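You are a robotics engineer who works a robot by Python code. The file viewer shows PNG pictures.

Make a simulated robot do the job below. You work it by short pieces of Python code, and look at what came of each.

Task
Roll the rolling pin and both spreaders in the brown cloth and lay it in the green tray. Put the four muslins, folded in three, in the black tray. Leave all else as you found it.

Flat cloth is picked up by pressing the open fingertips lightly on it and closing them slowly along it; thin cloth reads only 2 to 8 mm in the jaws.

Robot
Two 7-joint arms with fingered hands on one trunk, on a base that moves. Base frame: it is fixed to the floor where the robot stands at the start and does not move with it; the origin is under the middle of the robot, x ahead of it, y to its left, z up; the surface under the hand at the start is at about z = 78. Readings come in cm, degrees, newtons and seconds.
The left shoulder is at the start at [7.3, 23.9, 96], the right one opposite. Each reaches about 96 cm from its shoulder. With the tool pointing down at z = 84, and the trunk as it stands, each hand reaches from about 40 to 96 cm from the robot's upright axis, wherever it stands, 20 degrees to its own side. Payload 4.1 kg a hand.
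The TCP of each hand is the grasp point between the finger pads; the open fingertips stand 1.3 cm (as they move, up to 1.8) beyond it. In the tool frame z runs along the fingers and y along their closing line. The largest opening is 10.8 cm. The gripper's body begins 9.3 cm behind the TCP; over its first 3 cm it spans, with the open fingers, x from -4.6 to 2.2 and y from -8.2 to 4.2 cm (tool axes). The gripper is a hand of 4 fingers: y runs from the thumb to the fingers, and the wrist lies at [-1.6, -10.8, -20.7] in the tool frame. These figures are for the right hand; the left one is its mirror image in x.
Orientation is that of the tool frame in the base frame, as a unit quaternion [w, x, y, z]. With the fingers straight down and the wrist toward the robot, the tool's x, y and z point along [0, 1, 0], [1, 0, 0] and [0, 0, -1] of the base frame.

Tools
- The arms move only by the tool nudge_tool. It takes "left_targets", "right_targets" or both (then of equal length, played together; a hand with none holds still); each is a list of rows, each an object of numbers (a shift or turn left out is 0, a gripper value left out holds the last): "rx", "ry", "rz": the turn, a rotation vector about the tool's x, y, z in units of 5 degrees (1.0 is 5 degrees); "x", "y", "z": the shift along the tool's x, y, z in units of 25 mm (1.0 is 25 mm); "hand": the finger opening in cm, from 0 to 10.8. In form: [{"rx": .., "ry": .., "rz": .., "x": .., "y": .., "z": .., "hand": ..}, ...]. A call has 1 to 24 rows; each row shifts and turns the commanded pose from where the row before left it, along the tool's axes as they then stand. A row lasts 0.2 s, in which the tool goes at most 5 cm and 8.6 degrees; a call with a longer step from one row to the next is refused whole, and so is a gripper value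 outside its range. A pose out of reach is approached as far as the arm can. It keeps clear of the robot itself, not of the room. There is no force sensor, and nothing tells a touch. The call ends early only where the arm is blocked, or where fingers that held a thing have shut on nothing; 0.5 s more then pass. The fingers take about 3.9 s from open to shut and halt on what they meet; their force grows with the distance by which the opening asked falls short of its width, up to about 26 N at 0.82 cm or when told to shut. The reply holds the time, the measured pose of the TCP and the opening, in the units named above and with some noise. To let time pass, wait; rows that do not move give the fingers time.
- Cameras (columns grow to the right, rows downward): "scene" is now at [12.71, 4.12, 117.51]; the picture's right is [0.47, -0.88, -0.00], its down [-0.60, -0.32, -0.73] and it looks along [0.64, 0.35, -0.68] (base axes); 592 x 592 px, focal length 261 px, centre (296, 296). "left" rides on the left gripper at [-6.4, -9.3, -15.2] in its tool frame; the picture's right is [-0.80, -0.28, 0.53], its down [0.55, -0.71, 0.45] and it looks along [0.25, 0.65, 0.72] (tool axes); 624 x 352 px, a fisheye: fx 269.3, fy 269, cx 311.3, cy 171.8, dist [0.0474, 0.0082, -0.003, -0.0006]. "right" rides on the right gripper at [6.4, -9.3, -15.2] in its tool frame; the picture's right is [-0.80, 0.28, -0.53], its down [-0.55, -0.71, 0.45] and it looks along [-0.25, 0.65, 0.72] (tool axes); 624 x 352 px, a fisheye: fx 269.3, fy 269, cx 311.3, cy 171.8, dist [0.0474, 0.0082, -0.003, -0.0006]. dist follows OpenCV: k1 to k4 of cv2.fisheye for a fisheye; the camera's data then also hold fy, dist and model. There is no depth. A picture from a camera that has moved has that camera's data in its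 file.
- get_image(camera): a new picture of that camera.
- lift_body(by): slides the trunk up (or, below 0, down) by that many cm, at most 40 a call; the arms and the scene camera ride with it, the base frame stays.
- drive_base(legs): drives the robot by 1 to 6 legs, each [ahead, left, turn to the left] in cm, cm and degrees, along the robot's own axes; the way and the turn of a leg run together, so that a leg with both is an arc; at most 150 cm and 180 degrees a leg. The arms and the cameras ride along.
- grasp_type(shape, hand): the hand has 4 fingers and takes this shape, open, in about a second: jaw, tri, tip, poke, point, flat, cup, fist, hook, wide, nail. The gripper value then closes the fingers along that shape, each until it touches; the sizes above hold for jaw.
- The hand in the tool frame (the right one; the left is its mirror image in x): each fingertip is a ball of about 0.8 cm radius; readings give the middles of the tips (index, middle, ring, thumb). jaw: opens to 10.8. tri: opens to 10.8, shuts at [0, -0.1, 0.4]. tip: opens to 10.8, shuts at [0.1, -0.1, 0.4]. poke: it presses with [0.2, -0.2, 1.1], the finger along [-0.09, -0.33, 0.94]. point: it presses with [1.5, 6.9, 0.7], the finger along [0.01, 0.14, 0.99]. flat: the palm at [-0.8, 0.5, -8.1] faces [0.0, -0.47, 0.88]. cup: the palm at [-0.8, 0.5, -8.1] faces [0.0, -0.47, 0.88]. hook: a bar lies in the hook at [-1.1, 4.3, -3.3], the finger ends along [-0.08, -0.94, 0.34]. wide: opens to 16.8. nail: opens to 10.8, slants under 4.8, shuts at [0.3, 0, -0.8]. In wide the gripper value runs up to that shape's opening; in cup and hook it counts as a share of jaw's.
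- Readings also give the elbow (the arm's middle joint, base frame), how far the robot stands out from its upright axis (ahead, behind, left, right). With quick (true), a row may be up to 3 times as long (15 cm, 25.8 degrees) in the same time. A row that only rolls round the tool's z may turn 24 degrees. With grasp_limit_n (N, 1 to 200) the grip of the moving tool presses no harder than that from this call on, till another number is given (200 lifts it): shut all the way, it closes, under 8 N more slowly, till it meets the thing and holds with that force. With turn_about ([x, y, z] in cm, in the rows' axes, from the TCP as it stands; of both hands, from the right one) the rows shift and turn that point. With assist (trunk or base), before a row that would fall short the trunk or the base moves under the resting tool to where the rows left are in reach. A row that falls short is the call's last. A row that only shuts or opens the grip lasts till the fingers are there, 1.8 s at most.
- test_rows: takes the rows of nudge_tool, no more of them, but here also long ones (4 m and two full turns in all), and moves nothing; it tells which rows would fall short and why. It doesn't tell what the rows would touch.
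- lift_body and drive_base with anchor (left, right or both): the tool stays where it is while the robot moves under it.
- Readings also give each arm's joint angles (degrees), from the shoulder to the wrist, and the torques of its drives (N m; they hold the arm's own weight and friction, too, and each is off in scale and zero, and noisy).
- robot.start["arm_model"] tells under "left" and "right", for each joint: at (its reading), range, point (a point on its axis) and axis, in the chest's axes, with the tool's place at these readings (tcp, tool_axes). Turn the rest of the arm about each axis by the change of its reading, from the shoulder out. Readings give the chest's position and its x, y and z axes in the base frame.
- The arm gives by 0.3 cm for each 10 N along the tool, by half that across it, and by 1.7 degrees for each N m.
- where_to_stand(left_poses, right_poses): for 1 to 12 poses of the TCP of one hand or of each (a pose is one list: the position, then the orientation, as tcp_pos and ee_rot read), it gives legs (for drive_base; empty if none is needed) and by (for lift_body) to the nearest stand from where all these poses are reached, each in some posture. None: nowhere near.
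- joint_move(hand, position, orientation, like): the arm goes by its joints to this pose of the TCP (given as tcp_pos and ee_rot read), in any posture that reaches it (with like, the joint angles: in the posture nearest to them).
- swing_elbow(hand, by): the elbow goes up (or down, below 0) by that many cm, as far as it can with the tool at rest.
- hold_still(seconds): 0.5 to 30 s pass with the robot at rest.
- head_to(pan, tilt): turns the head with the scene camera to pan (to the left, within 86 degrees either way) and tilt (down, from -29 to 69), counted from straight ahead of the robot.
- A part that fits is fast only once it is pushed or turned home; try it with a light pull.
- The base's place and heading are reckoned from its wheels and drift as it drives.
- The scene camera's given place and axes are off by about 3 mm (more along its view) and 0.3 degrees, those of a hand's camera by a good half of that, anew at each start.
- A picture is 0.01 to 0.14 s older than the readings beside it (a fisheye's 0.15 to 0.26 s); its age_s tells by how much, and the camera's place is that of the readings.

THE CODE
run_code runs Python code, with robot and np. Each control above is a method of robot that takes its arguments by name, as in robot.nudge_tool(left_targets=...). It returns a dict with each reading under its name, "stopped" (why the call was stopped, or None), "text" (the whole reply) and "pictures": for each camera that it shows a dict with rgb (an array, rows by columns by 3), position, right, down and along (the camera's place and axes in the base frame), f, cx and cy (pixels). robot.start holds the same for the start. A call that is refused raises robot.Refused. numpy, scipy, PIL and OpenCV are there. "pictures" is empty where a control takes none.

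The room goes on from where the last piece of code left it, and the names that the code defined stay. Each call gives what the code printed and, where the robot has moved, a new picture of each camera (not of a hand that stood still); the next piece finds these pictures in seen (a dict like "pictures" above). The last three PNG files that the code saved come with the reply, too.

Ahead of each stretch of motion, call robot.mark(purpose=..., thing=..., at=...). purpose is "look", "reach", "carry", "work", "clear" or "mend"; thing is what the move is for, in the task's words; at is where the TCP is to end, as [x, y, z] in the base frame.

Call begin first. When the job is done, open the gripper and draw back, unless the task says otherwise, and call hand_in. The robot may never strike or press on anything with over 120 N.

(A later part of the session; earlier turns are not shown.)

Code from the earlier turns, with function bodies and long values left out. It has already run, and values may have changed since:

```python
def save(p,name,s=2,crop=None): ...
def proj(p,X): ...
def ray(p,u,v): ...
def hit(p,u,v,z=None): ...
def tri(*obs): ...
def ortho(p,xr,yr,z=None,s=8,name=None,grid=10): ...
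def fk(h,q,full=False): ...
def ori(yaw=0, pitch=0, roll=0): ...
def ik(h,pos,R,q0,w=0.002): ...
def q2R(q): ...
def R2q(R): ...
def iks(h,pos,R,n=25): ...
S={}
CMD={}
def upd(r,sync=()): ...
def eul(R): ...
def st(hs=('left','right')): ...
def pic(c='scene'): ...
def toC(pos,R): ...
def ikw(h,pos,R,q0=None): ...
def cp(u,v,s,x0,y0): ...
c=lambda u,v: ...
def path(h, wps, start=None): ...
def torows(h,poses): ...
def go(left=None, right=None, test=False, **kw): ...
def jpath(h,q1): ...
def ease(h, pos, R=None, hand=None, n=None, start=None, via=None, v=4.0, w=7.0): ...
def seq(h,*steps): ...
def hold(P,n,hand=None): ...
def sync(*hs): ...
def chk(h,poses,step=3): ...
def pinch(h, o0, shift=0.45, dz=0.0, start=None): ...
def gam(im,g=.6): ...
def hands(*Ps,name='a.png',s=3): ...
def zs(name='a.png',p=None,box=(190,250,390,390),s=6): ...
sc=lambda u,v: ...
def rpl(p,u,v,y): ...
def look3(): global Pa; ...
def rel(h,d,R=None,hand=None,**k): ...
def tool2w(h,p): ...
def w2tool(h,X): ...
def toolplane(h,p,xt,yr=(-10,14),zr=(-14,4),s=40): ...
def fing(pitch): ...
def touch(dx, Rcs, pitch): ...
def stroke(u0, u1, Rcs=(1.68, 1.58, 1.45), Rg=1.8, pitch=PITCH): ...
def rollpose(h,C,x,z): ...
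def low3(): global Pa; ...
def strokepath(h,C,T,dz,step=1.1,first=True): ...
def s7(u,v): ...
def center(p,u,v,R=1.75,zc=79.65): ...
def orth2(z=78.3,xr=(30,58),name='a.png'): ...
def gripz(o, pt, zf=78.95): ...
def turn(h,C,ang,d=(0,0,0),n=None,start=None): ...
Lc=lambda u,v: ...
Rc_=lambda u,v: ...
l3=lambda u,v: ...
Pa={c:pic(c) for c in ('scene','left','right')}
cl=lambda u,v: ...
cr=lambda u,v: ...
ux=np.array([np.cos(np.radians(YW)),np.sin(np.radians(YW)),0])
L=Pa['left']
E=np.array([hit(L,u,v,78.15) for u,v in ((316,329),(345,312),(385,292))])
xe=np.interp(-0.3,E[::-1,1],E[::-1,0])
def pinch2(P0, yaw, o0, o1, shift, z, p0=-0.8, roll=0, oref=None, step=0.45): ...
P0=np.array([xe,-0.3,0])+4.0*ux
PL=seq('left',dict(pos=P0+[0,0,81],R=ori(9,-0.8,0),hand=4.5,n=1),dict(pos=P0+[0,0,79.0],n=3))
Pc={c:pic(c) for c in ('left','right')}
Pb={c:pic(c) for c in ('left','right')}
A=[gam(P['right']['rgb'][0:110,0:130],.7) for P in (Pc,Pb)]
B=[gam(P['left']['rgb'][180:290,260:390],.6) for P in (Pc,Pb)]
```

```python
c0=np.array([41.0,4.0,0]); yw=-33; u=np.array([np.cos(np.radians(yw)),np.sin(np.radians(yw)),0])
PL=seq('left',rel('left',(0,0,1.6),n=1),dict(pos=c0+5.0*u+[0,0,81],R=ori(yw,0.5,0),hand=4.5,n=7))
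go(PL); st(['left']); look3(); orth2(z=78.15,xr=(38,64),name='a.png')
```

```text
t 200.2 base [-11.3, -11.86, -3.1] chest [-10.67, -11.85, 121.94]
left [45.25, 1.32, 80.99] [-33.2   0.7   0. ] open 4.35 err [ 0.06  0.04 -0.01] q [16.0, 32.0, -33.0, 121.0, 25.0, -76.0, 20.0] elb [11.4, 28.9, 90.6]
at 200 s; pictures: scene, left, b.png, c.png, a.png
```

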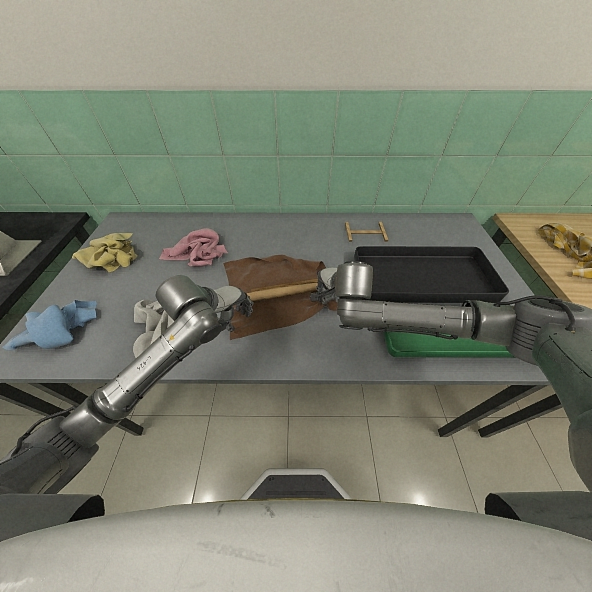

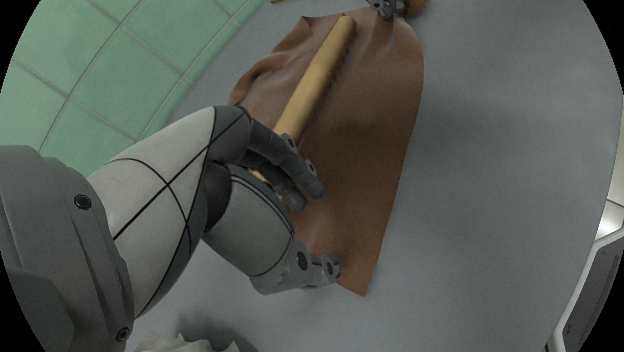

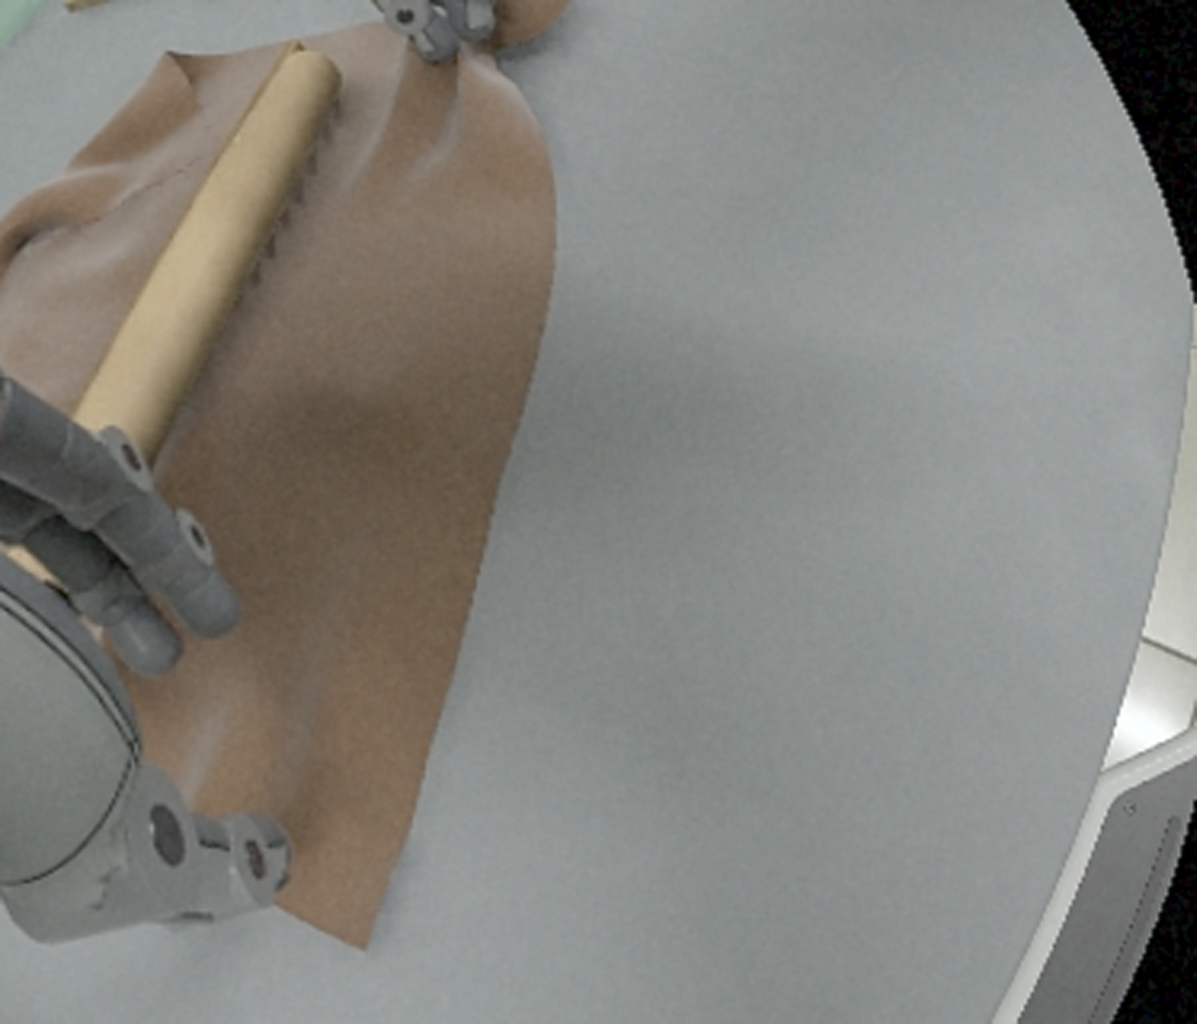

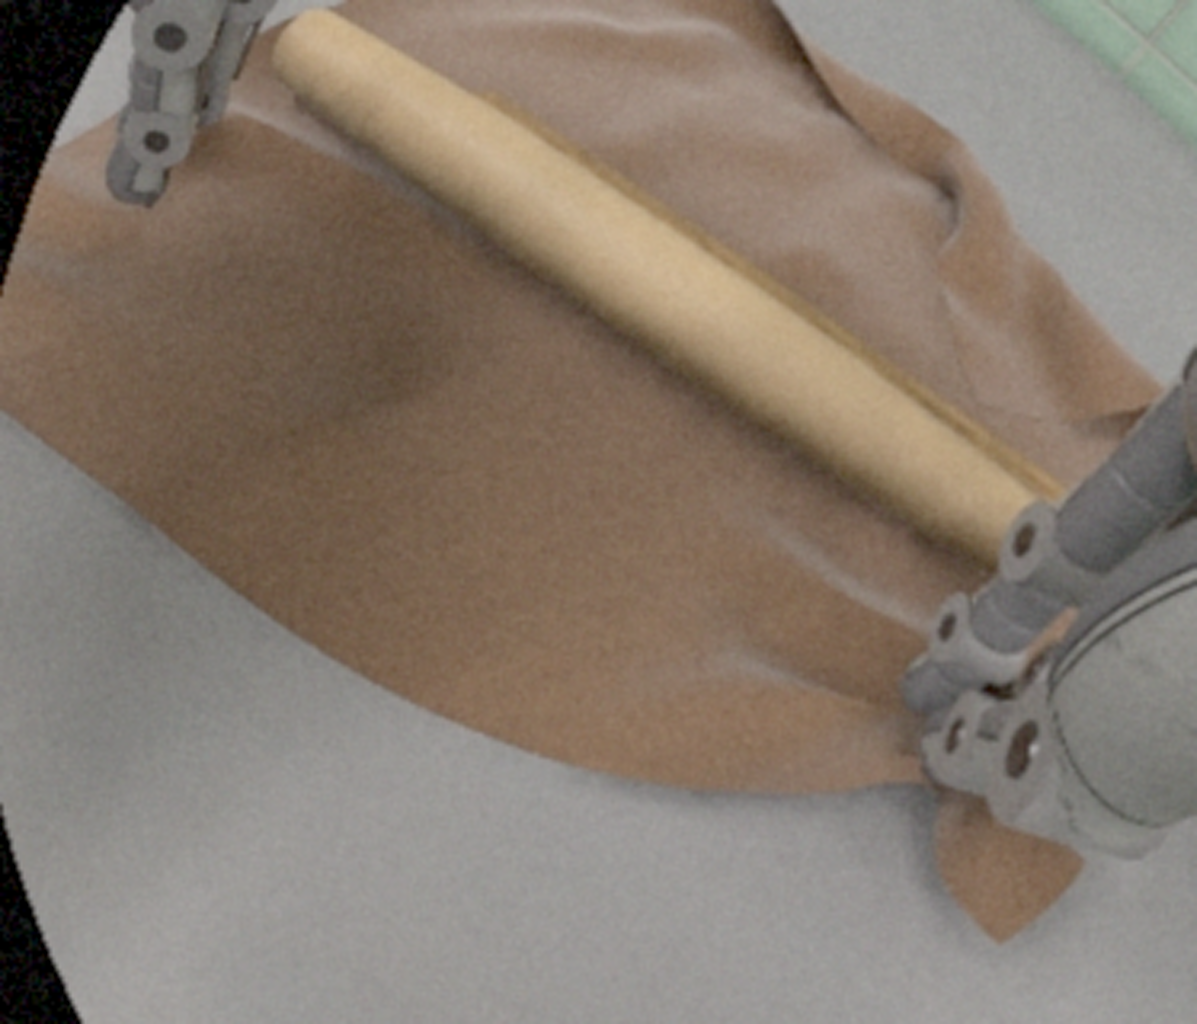

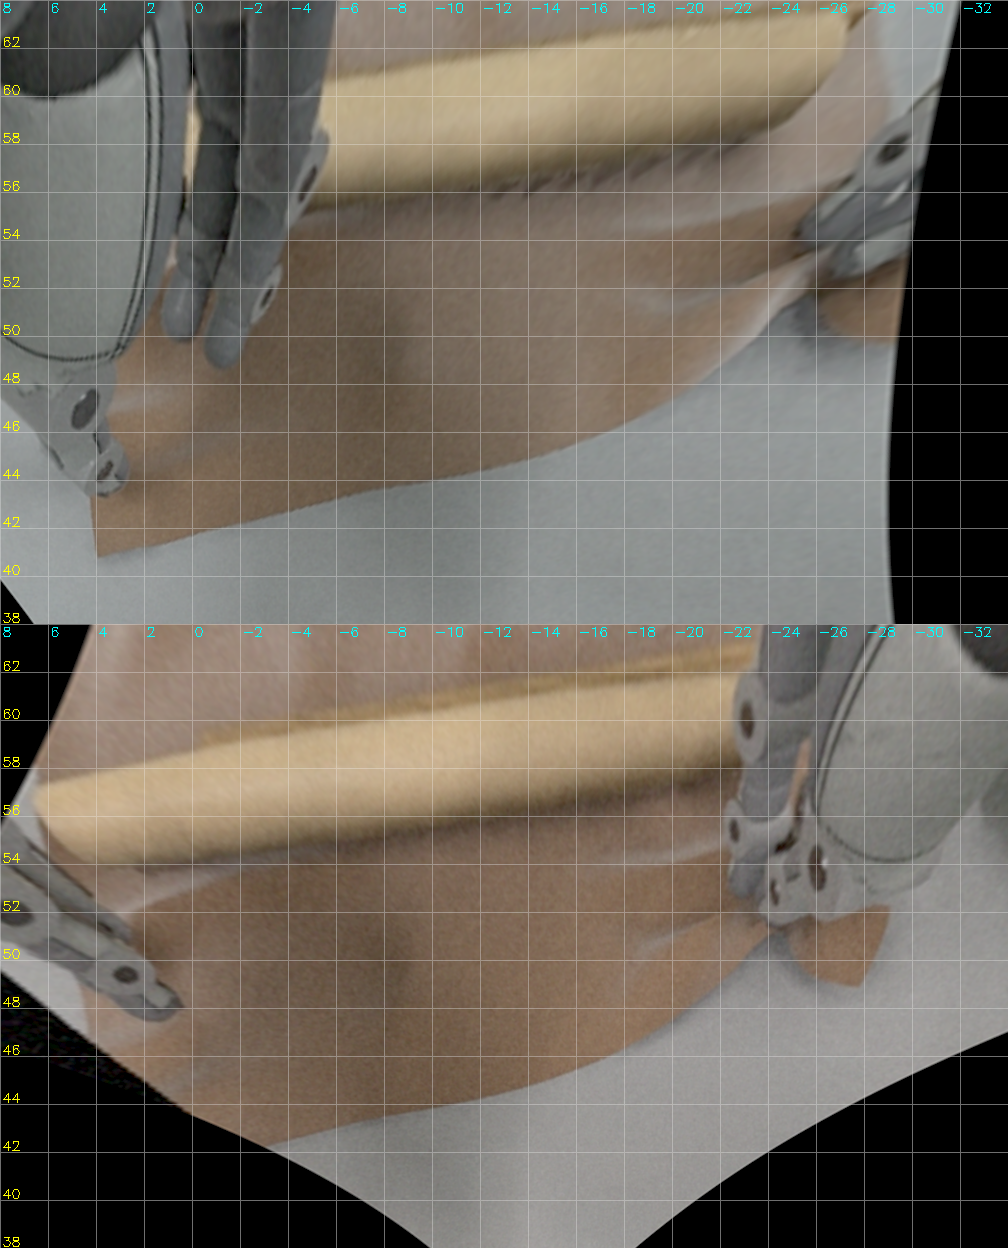

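```python
def pinch3(P0,R,o0,o1,shift,z,oref=None,step=0.4):
    oref=oref or o0; u=R[:,1].copy(); u[2]=0; u/=np.linalg.norm(u); out=[]
    n=int(np.ceil((o0-o1)/step))
    for i in range(1,n+1):
        o=o0+(o1-o0)*i/n
        out.append((np.array([P0[0],P0[1],z])-u*shift*(oref-o),R,o if o>1.3 else 0))
    return out
P0=np.array([44.85,0.7,0]); Rp=ori(-33,0.8,0)
go(seq('left',dict(pos=P0+[0,0,78.85],R=Rp,n=3))); st(['left']); print(S['left_fingertips']); Pc={c:pic(c) for c in ('left','right')}
go(pinch3(P0,Rp,4.5,2.0,-0.25,78.85)); st(['left']); print(S['left_fingertips'])
Pb={c:pic(c) for c in ('left','right')}
A=[gam(P['right']['rgb'][0:110,0:130],.7) for P in (Pc,Pb)]
B=[gam(P['left']['rgb'][180:290,260:390],.6) for P in (Pc,Pb)]
save(np.vstack([np.hstack(A),np.hstack(B)]),'a.png',5.5)
```

```text
t 201.3 base [-11.29, -11.86, -3.1] chest [-10.77, -11.84, 121.96]
left [44.97, 0.83, 79.31] [-33.1   0.6  -0.1] open 4.45 err [0.12 0.13 0.46] q [15.0, 30.0, -34.0, 119.0, 23.0, -74.0, 19.0] elb [10.8, 28.3, 90.0]
[[-0.74, 3.05, 0.39], [0.92, 3.03, 0.41], [2.73, 2.98, 0.02], [0.24, -3.13, 0.34]]
t 203.7 base [-11.29, -11.86, -3.1] chest [-10.73, -11.87, 121.95]
left [45.47, 0.31, 79.18] [-33.1   1.4  -0.3] open 1.69 err [ 0.1  -0.05  0.33] q [15.0, 30.0, -34.0, 118.0, 23.0, -73.0, 19.0] elb [10.9, 28.0, 89.9]
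[[-0.78, 1.36, 0.32], [0.96, 1.43, 0.34], [2.65, 1.21, -0.03], [-0.15, -0.89, 0.07]]
at 204 s; pictures: scene, left, a.png
```

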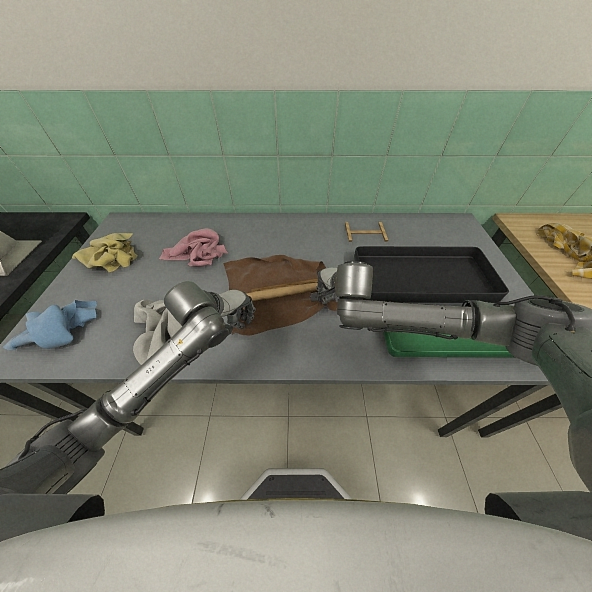

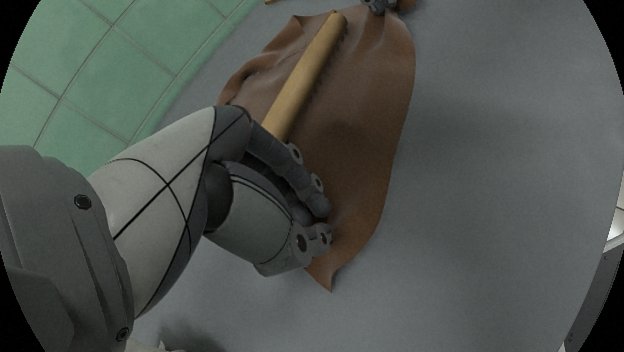

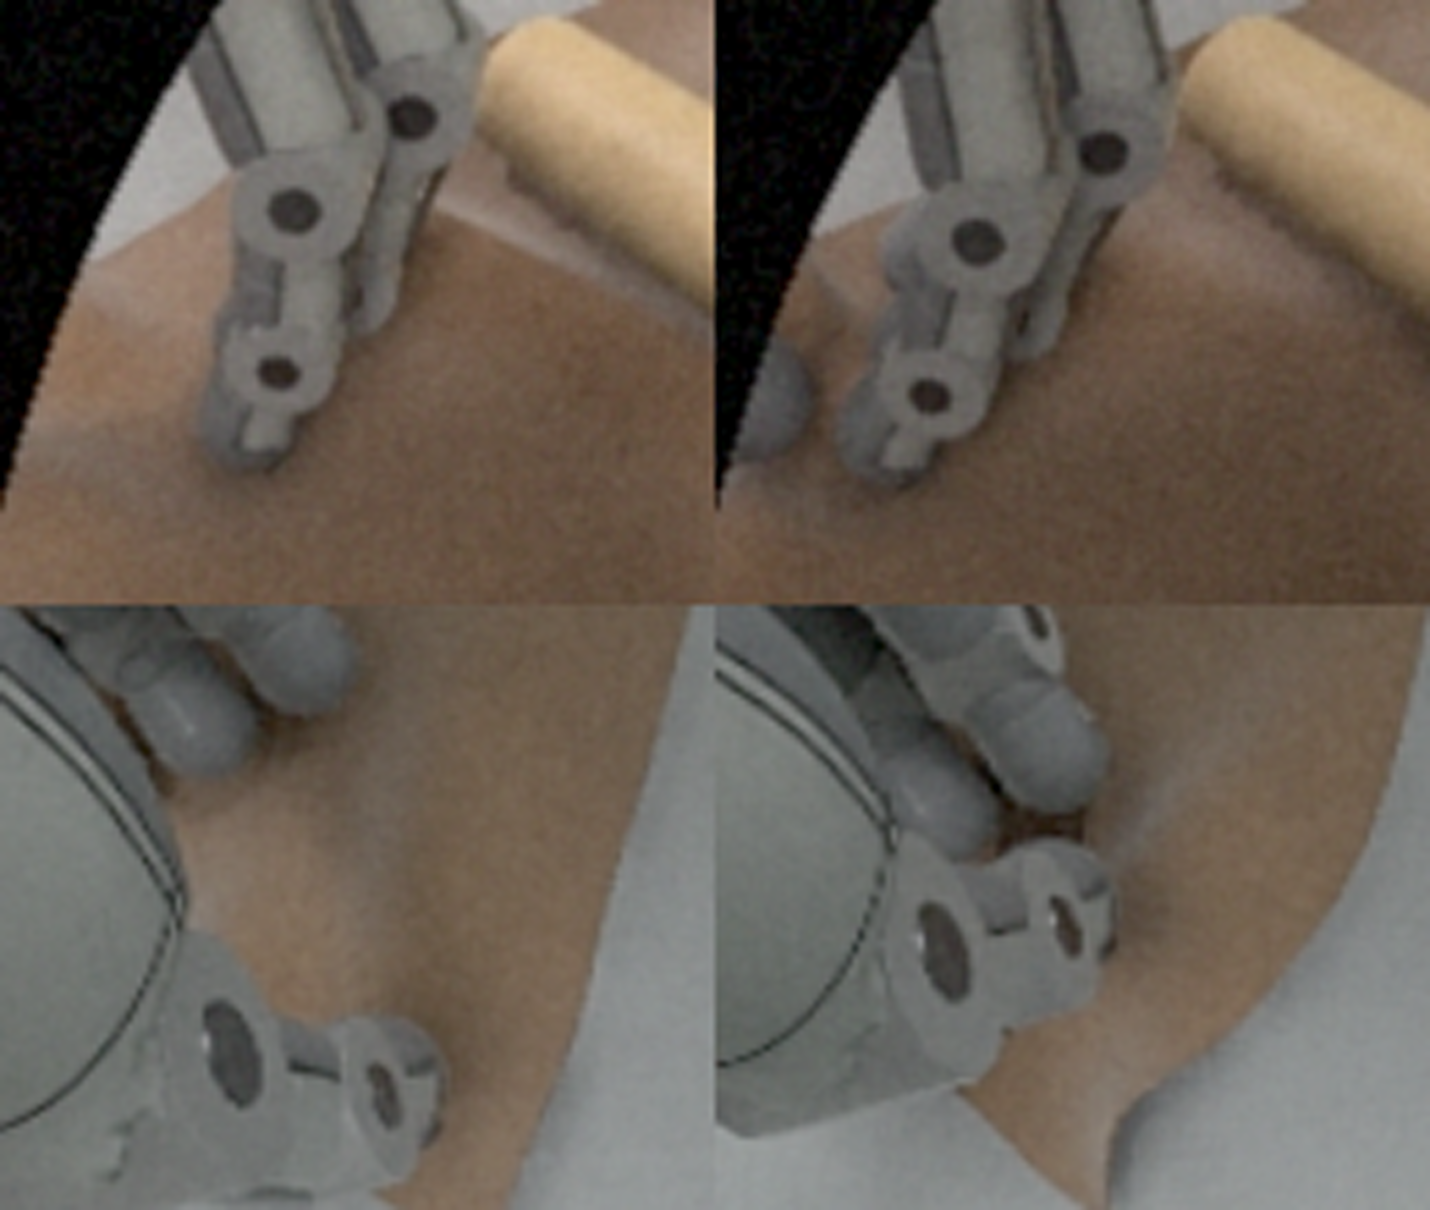

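```python
print([j['range'] for j in robot.start['arm_model']['left']['joints']] if 'joints' in robot.start['arm_model']['left'] else robot.start['arm_model']['left'].keys())
PL=seq('left',rel('left',(0,0,2.5),hand=4,n=2),dict(pos=(44,0.5,82),R=ori(90,-3,0),hand=4,n=18),dict(pos=(44,0.5,79.3),n=2))
chk('left',PL,3)
go(PL,test=True)
```

```text
dict_keys(['at', 'range', 'point', 'axis', 'slides', 'tcp', 'tool_axes'])
left [45.  0. 80.] [16.0, 30.0, -34.0, 119.0, 24.0, -75.0, 20.0] 0.0 [12. 28. 90.]
left [45.  0. 81.] [15.0, 26.0, -33.0, 120.0, 15.0, -81.0, 29.0] 0.0 [11. 26. 89.]
left [45.  0. 82.] [14.0, 18.0, -34.0, 118.0, -1.0, -91.0, 44.0] 0.0 [10. 21. 87.]
left [45.  0. 82.] [15.0, 10.0, -33.0, 114.0, -14.0, -101.0, 58.0] 0.0 [10. 16. 86.]
left [45.  0. 82.] [17.0, 3.0, -32.0, 107.0, -24.0, -111.0, 71.0] 0.0 [11. 11. 86.]
left [44.  0. 82.] [18.0, -9.0, -22.0, 98.0, -39.0, -115.0, 79.0] 0.0 [11.  3. 87.]
left [44.  0. 82.] [23.0, -22.0, -6.0, 88.0, -55.0, -115.0, 88.0] 0.0 [12. -5. 90.]
left [44.  0. 79.] [22.0, -22.0, -4.0, 85.0, -54.0, -113.0, 93.0] 0.0 [11. -5. 90.]
left hand would fall short: row 19, 20 (row 19: joint 6, 7 at its end (1 is at the shoulder); short by 0.3 cm and 4.0 degrees; the last pose is in reach with the trunk moved by -5.0 cm; with assist the robot looks for a place from which the rows are in reach)
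left fingertips at the last pose, as now bent (base frame): [[44.9, 1.8, 78.9], [43.1, 2.0, 78.9], [41.4, 1.7, 79.2], [44.2, -0.5, 79.3]]
at 204 s; pictures: scene
```

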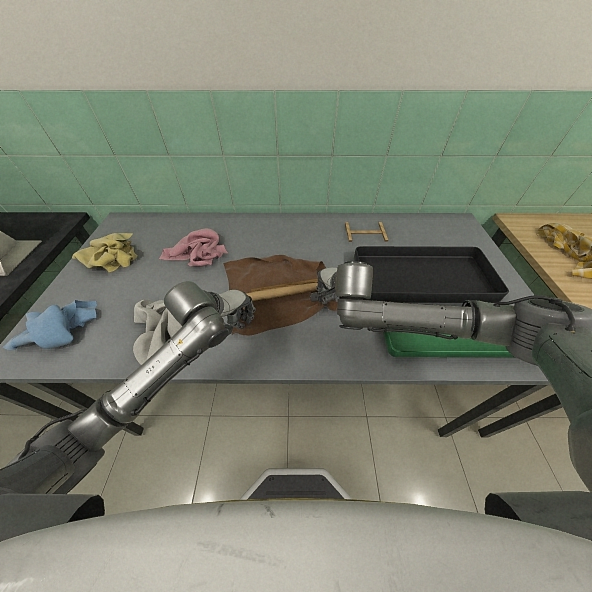

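```python
robot.mark(purpose='mend',thing='brown cloth',at=[44.8,0.2,79.2])
PL=seq('left',rel('left',(0,0,2.2),hand=4,n=2),dict(pos=(44.8,0.2,81.3),R=ori(70,-3,0),hand=4,n=14))
go(PL); st(); look3(); orth2(z=78.15,xr=(38,64),name='a.png')
```

```text
t 209.2 base [-11.3, -11.86, -3.1] chest [-10.59, -11.88, 121.93]
left [44.81, 0.19, 81.3] [69.9 -3.  -0.1] open 3.95 err [ 0.01 -0.01  0.  ] q [70.0, 38.0, -95.0, 114.0, 60.0, -103.0, 168.0] elb [34.4, 23.5, 114.5]
right [51.62, -23.92, 80.91] [ 9.1  2.5 -0.1] open 0.0 err [-0.01 -0.01  0.02] q [49.0, 42.0, -75.0, 108.0, 19.0, -66.0, 76.0] elb [23.1, -56.7, 104.5]
at 209 s; pictures: scene, left, b.png, c.png, a.png
```

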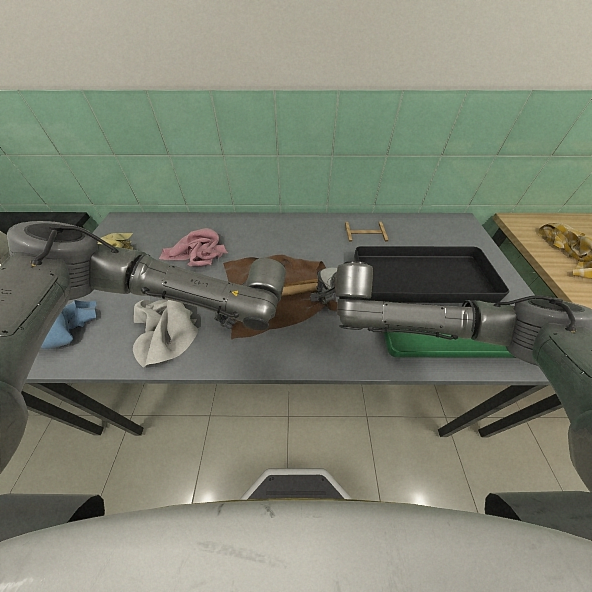

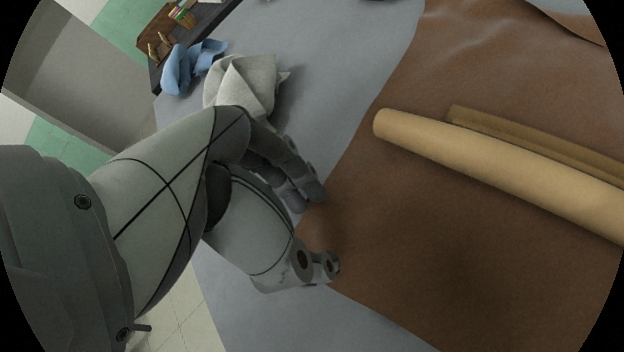

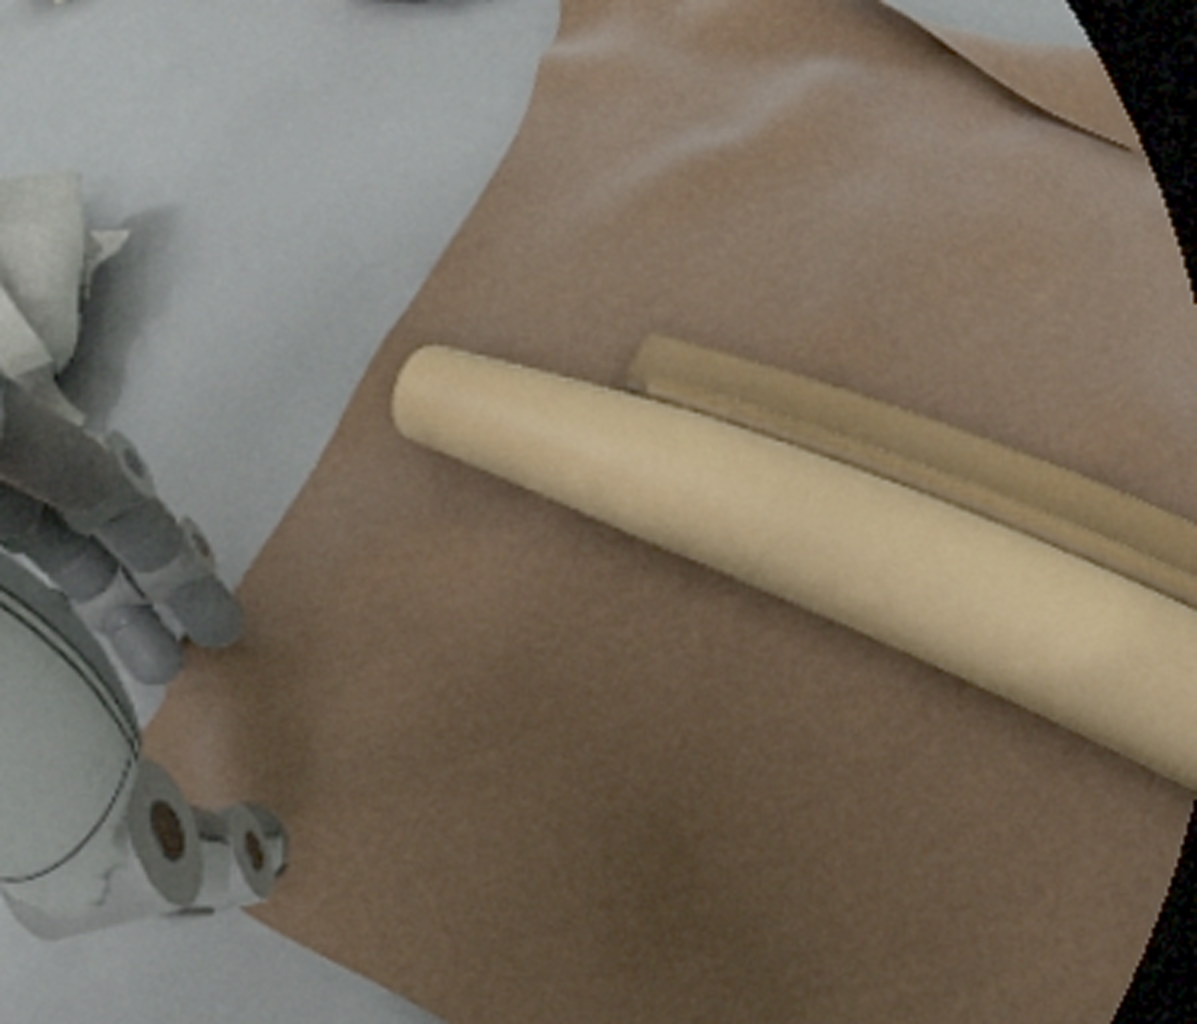

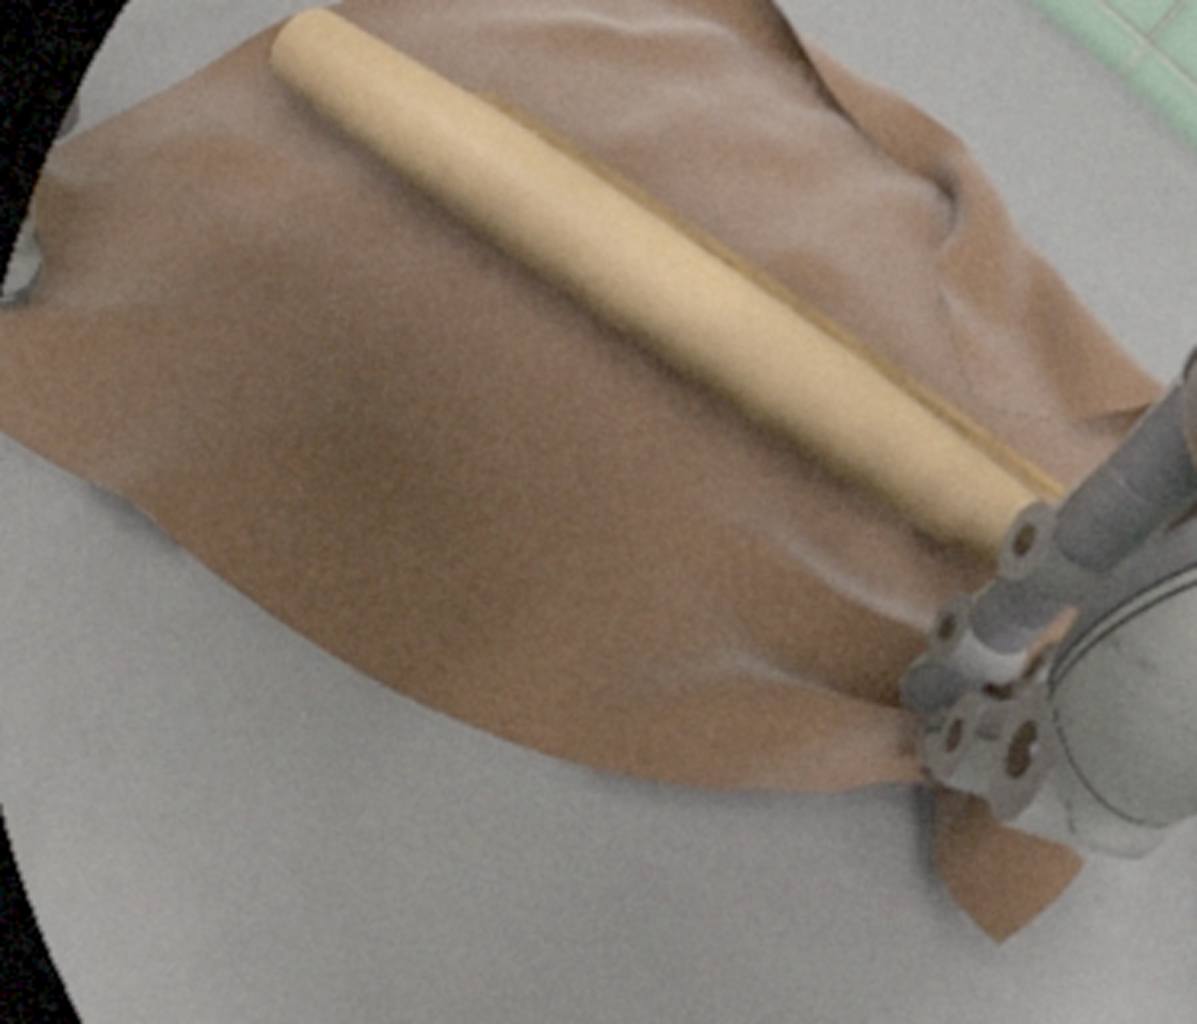

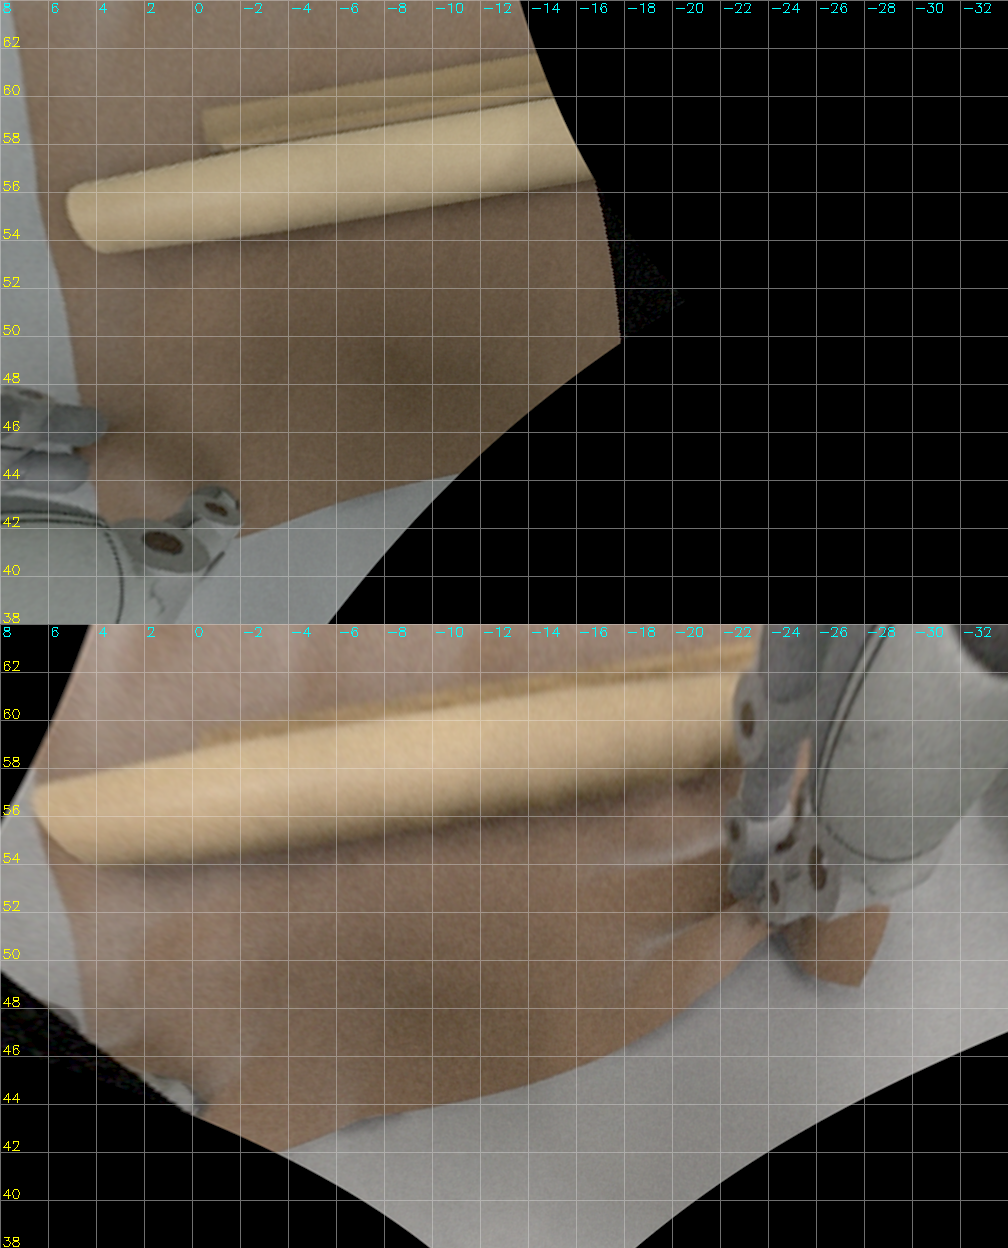

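```python
P0=np.array([44.6,0.2,0]); Rp=ori(70,-2.5,0)
PL=seq('left',dict(pos=P0+[0,0,79.2],R=Rp,n=3))
PL+=pinch3(P0,Rp,4,1.8,0.4,79.2)
go(PL); st(['left']); print(S['left_fingertips']); Pc={c:pic(c) for c in ('left','right')}
A=gam(Pc['right']['rgb'][20:130,0:130],.7); B=gam(Pc['left']['rgb'][180:290,260:390],.6)
save(np.hstack([A,B]),'a.png',5.5)
```

```text
t 211.5 base [-11.3, -11.86, -3.1] chest [-10.6, -11.89, 121.93]
left [44.29, -0.68, 79.24] [69.9 -2.5 -0.1] open 1.31 err [-0.01 -0.05  0.04] q [69.0, 36.0, -96.0, 112.0, 58.0, -103.0, 169.0] elb [34.4, 22.4, 112.9]
[[-0.84, 1.04, 0.3], [0.94, 1.23, 0.23], [2.76, 1.18, 0.03], [-0.25, -0.65, 0.14]]
at 212 s; pictures: scene, left, a.png
```

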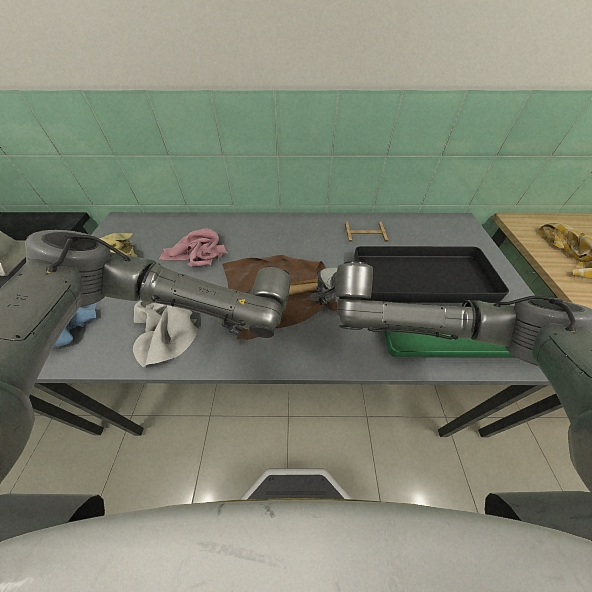

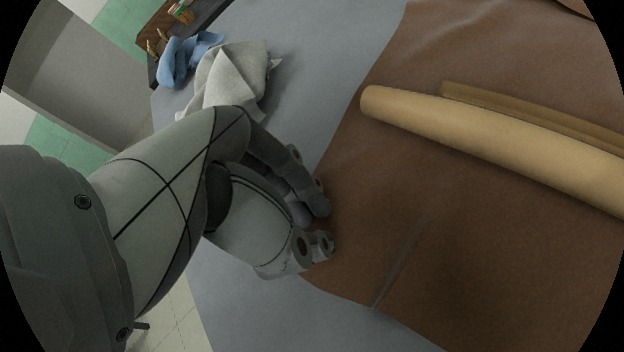

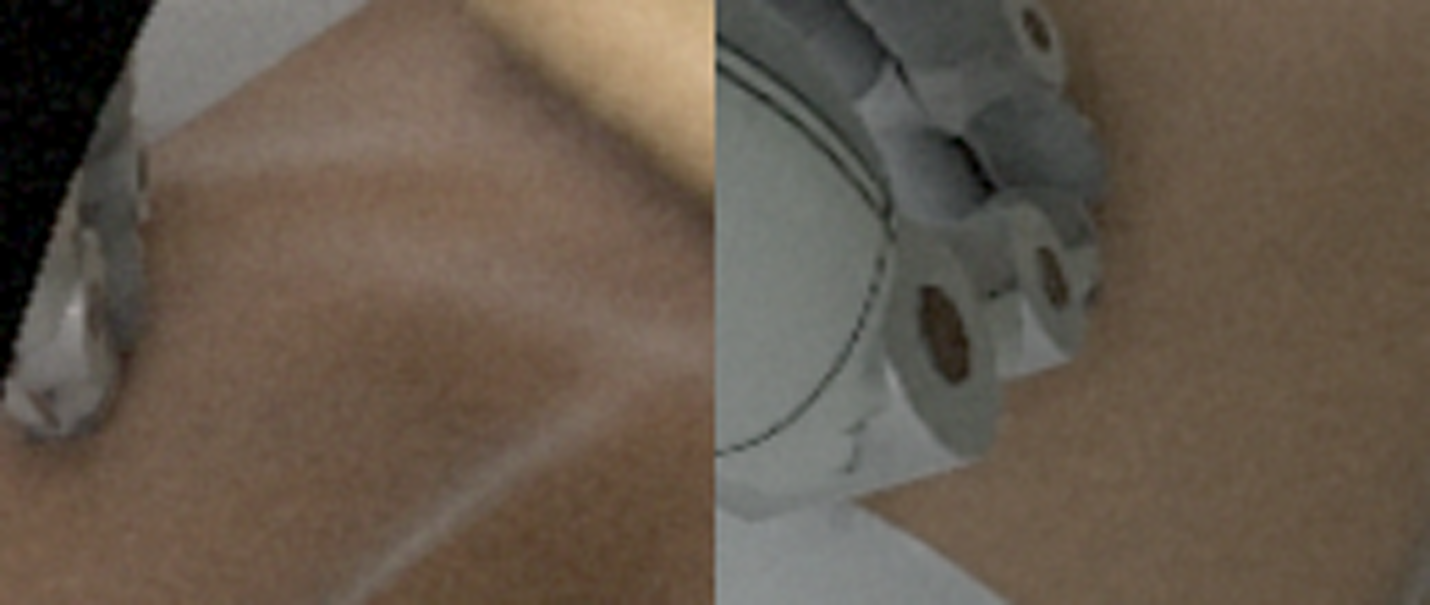

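```python
Pa.update(Pc); orth2(z=78.15,xr=(36,60),name='a.png')
print(robot.start['arm_model']['left']['range'],robot.start['arm_model']['right']['range'])
print(S['left_joint torques'])
```

```text
[[-66.0, 170.0], [-23.0, 147.0], [-147.0, 147.0], [2.0, 144.0], [-164.0, 164.0], [-115.0, 115.0], [-172.0, 172.0]] [[-66.0, 170.0], [-23.0, 147.0], [-147.0, 147.0], [2.0, 144.0], [-164.0, 164.0], [-115.0, 115.0], [-172.0, 172.0]]
[19.16, 6.82, 5.99, 2.22, -0.82, -0.5, -0.01]
at 212 s; pictures: a.png
```

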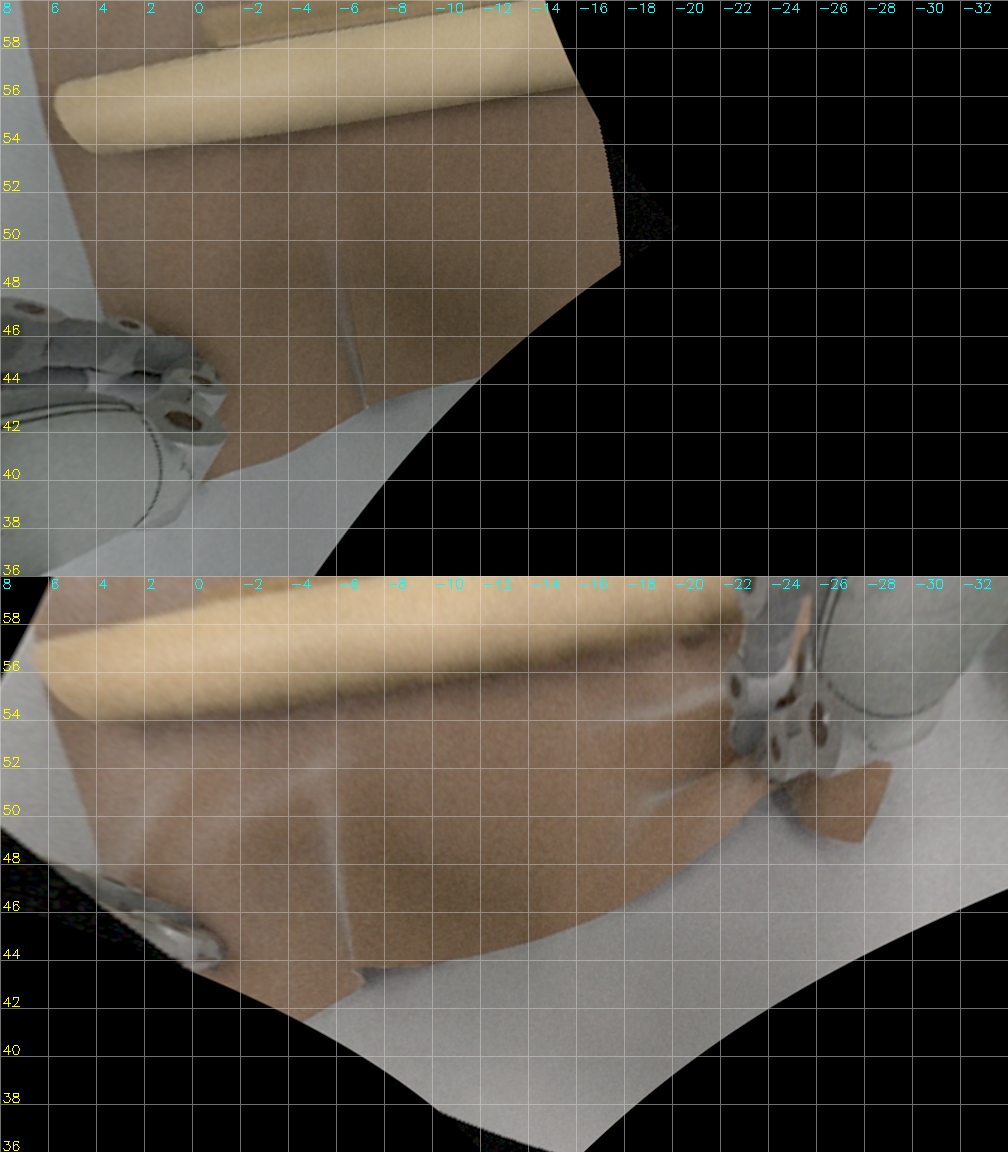

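```python
P0=np.array([44.5,-1.2,0]); Rp=ori(70,2,0)
PL=seq('left',rel('left',(0,0,0.9),n=1),dict(pos=P0+[0,0,80.2],R=Rp,hand=4,n=1),dict(pos=None,hand=4,n=1),dict(pos=P0+[0,0,78.85],n=2))
go(PL); st(['left']); print(S['left_fingertips']); Pc={c:pic(c) for c in ('left','right')}
go(pinch3(P0,Rp,4,2.4,0.5,78.8)); st(['left']); print(S['left_fingertips']); Pb={c:pic(c) for c in ('left','right')}
A=[gam(P['right']['rgb'][20:130,0:130],.7) for P in (Pc,Pb)]
B=[gam(P['left']['rgb'][180:290,260:390],.6) for P in (Pc,Pb)]
save(np.vstack([np.hstack(A),np.hstack(B)]),'a.png',5.5)
```

```text
t 213.6 base [-11.3, -11.86, -3.1] chest [-10.77, -11.92, 122.05]
left [44.52, -1.26, 79.37] [69.9  1.5 -0.1] open 4.05 err [ 0.02 -0.06  0.52] q [70.0, 33.0, -97.0, 110.0, 58.0, -106.0, 170.0] elb [34.9, 20.3, 112.8]
[[-0.79, 2.76, 0.36], [0.94, 2.79, 0.35], [2.65, 2.76, 0.11], [0.24, -2.68, 0.36]]
t 214.9 base [-11.29, -11.86, -3.1] chest [-10.66, -11.9, 122.03]
left [44.33, -1.97, 79.08] [70.   2.1 -0.1] open 1.6 err [ 0.1  -0.02  0.28] q [70.0, 31.0, -98.0, 109.0, 59.0, -107.0, 171.0] elb [35.0, 19.4, 112.41]
[[-0.86, 1.1, 0.2], [1.0, 1.22, 0.27], [2.7, 1.38, 0.13], [-0.29, -0.27, -0.12]]
at 215 s; pictures: scene, left, a.png
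```

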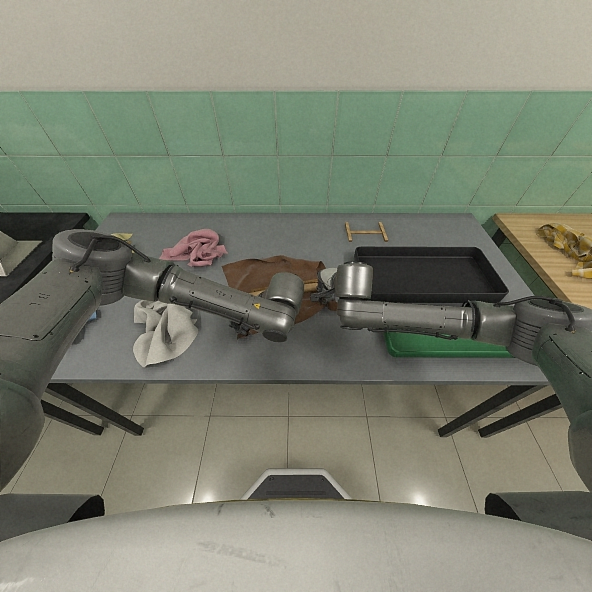

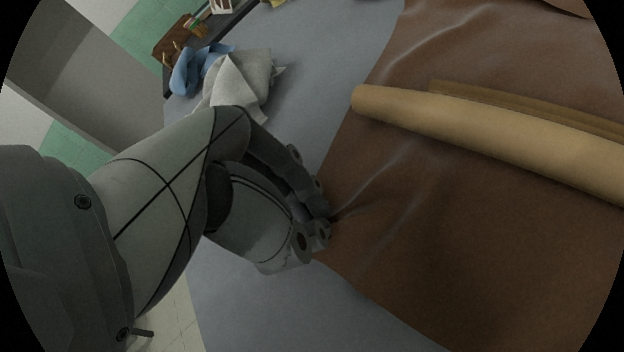

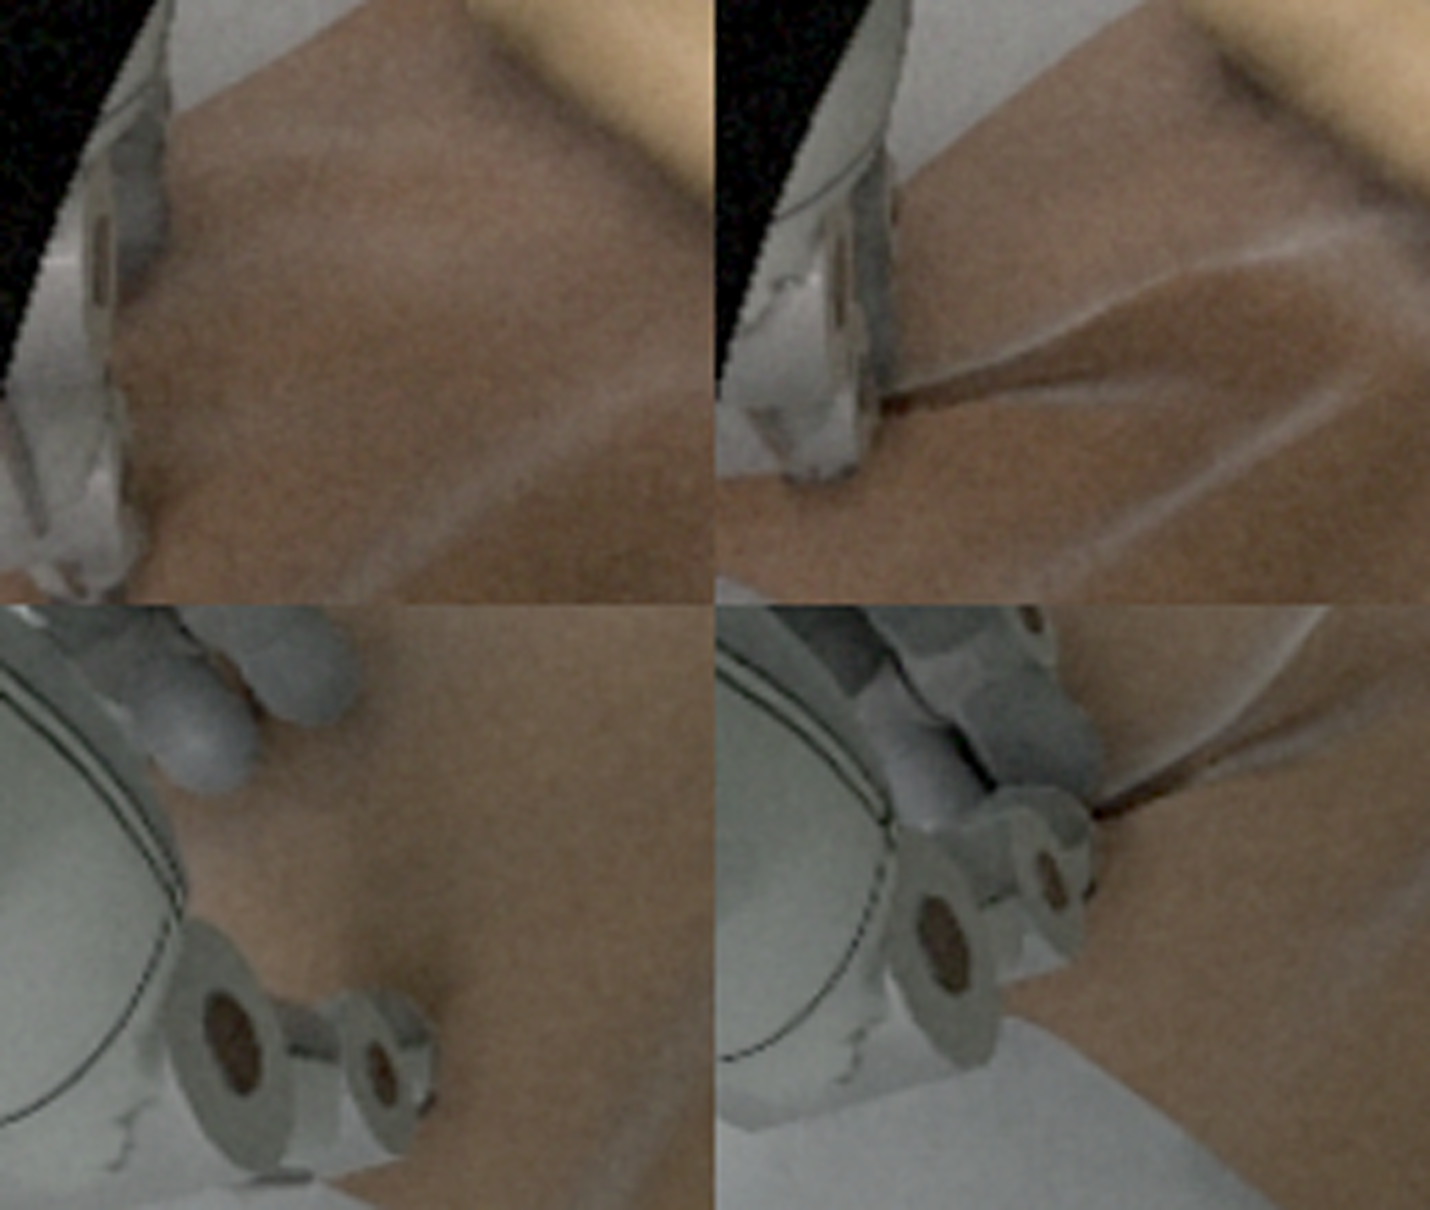

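```python
p,R=CMD['left']
go([(p,R,0),(p,R,0)]); print(S['left_fingertips'],S['left_opening'])
go(seq('left',rel('left',(0.3,0,2.0),n=4))); st(); print(S['left_fingertips']); look3(); hands(Pb,Pa)
```

```text
[[-0.93, 0.89, 0.27], [1.05, 0.44, 0.01], [2.72, 0.69, 0.03], [-0.28, 0.17, -0.2]] 0.61
t 217.8 base [-11.3, -11.86, -3.1] chest [-10.58, -11.91, 122.02]
left [44.53, -1.96, 80.88] [69.9  1.9 -0. ] open 0.11 err [ 0.   -0.01  0.08] q [71.0, 32.0, -96.0, 111.0, 60.0, -108.0, 171.0] elb [35.2, 19.8, 113.4]
right [51.63, -23.94, 80.91] [ 9.1  2.5 -0.1] open 0.0 err [ 0.   -0.03  0.02] q [49.0, 42.0, -75.0, 108.0, 19.0, -66.0, 76.0] elb [23.0, -56.7, 104.6]
[[-0.4, 1.18, 0.41], [0.94, -0.03, 0.03], [2.7, 0.43, 0.08], [-0.31, 0.25, -0.09]]
at 218 s; pictures: scene, left, b.png, c.png, a.png
```

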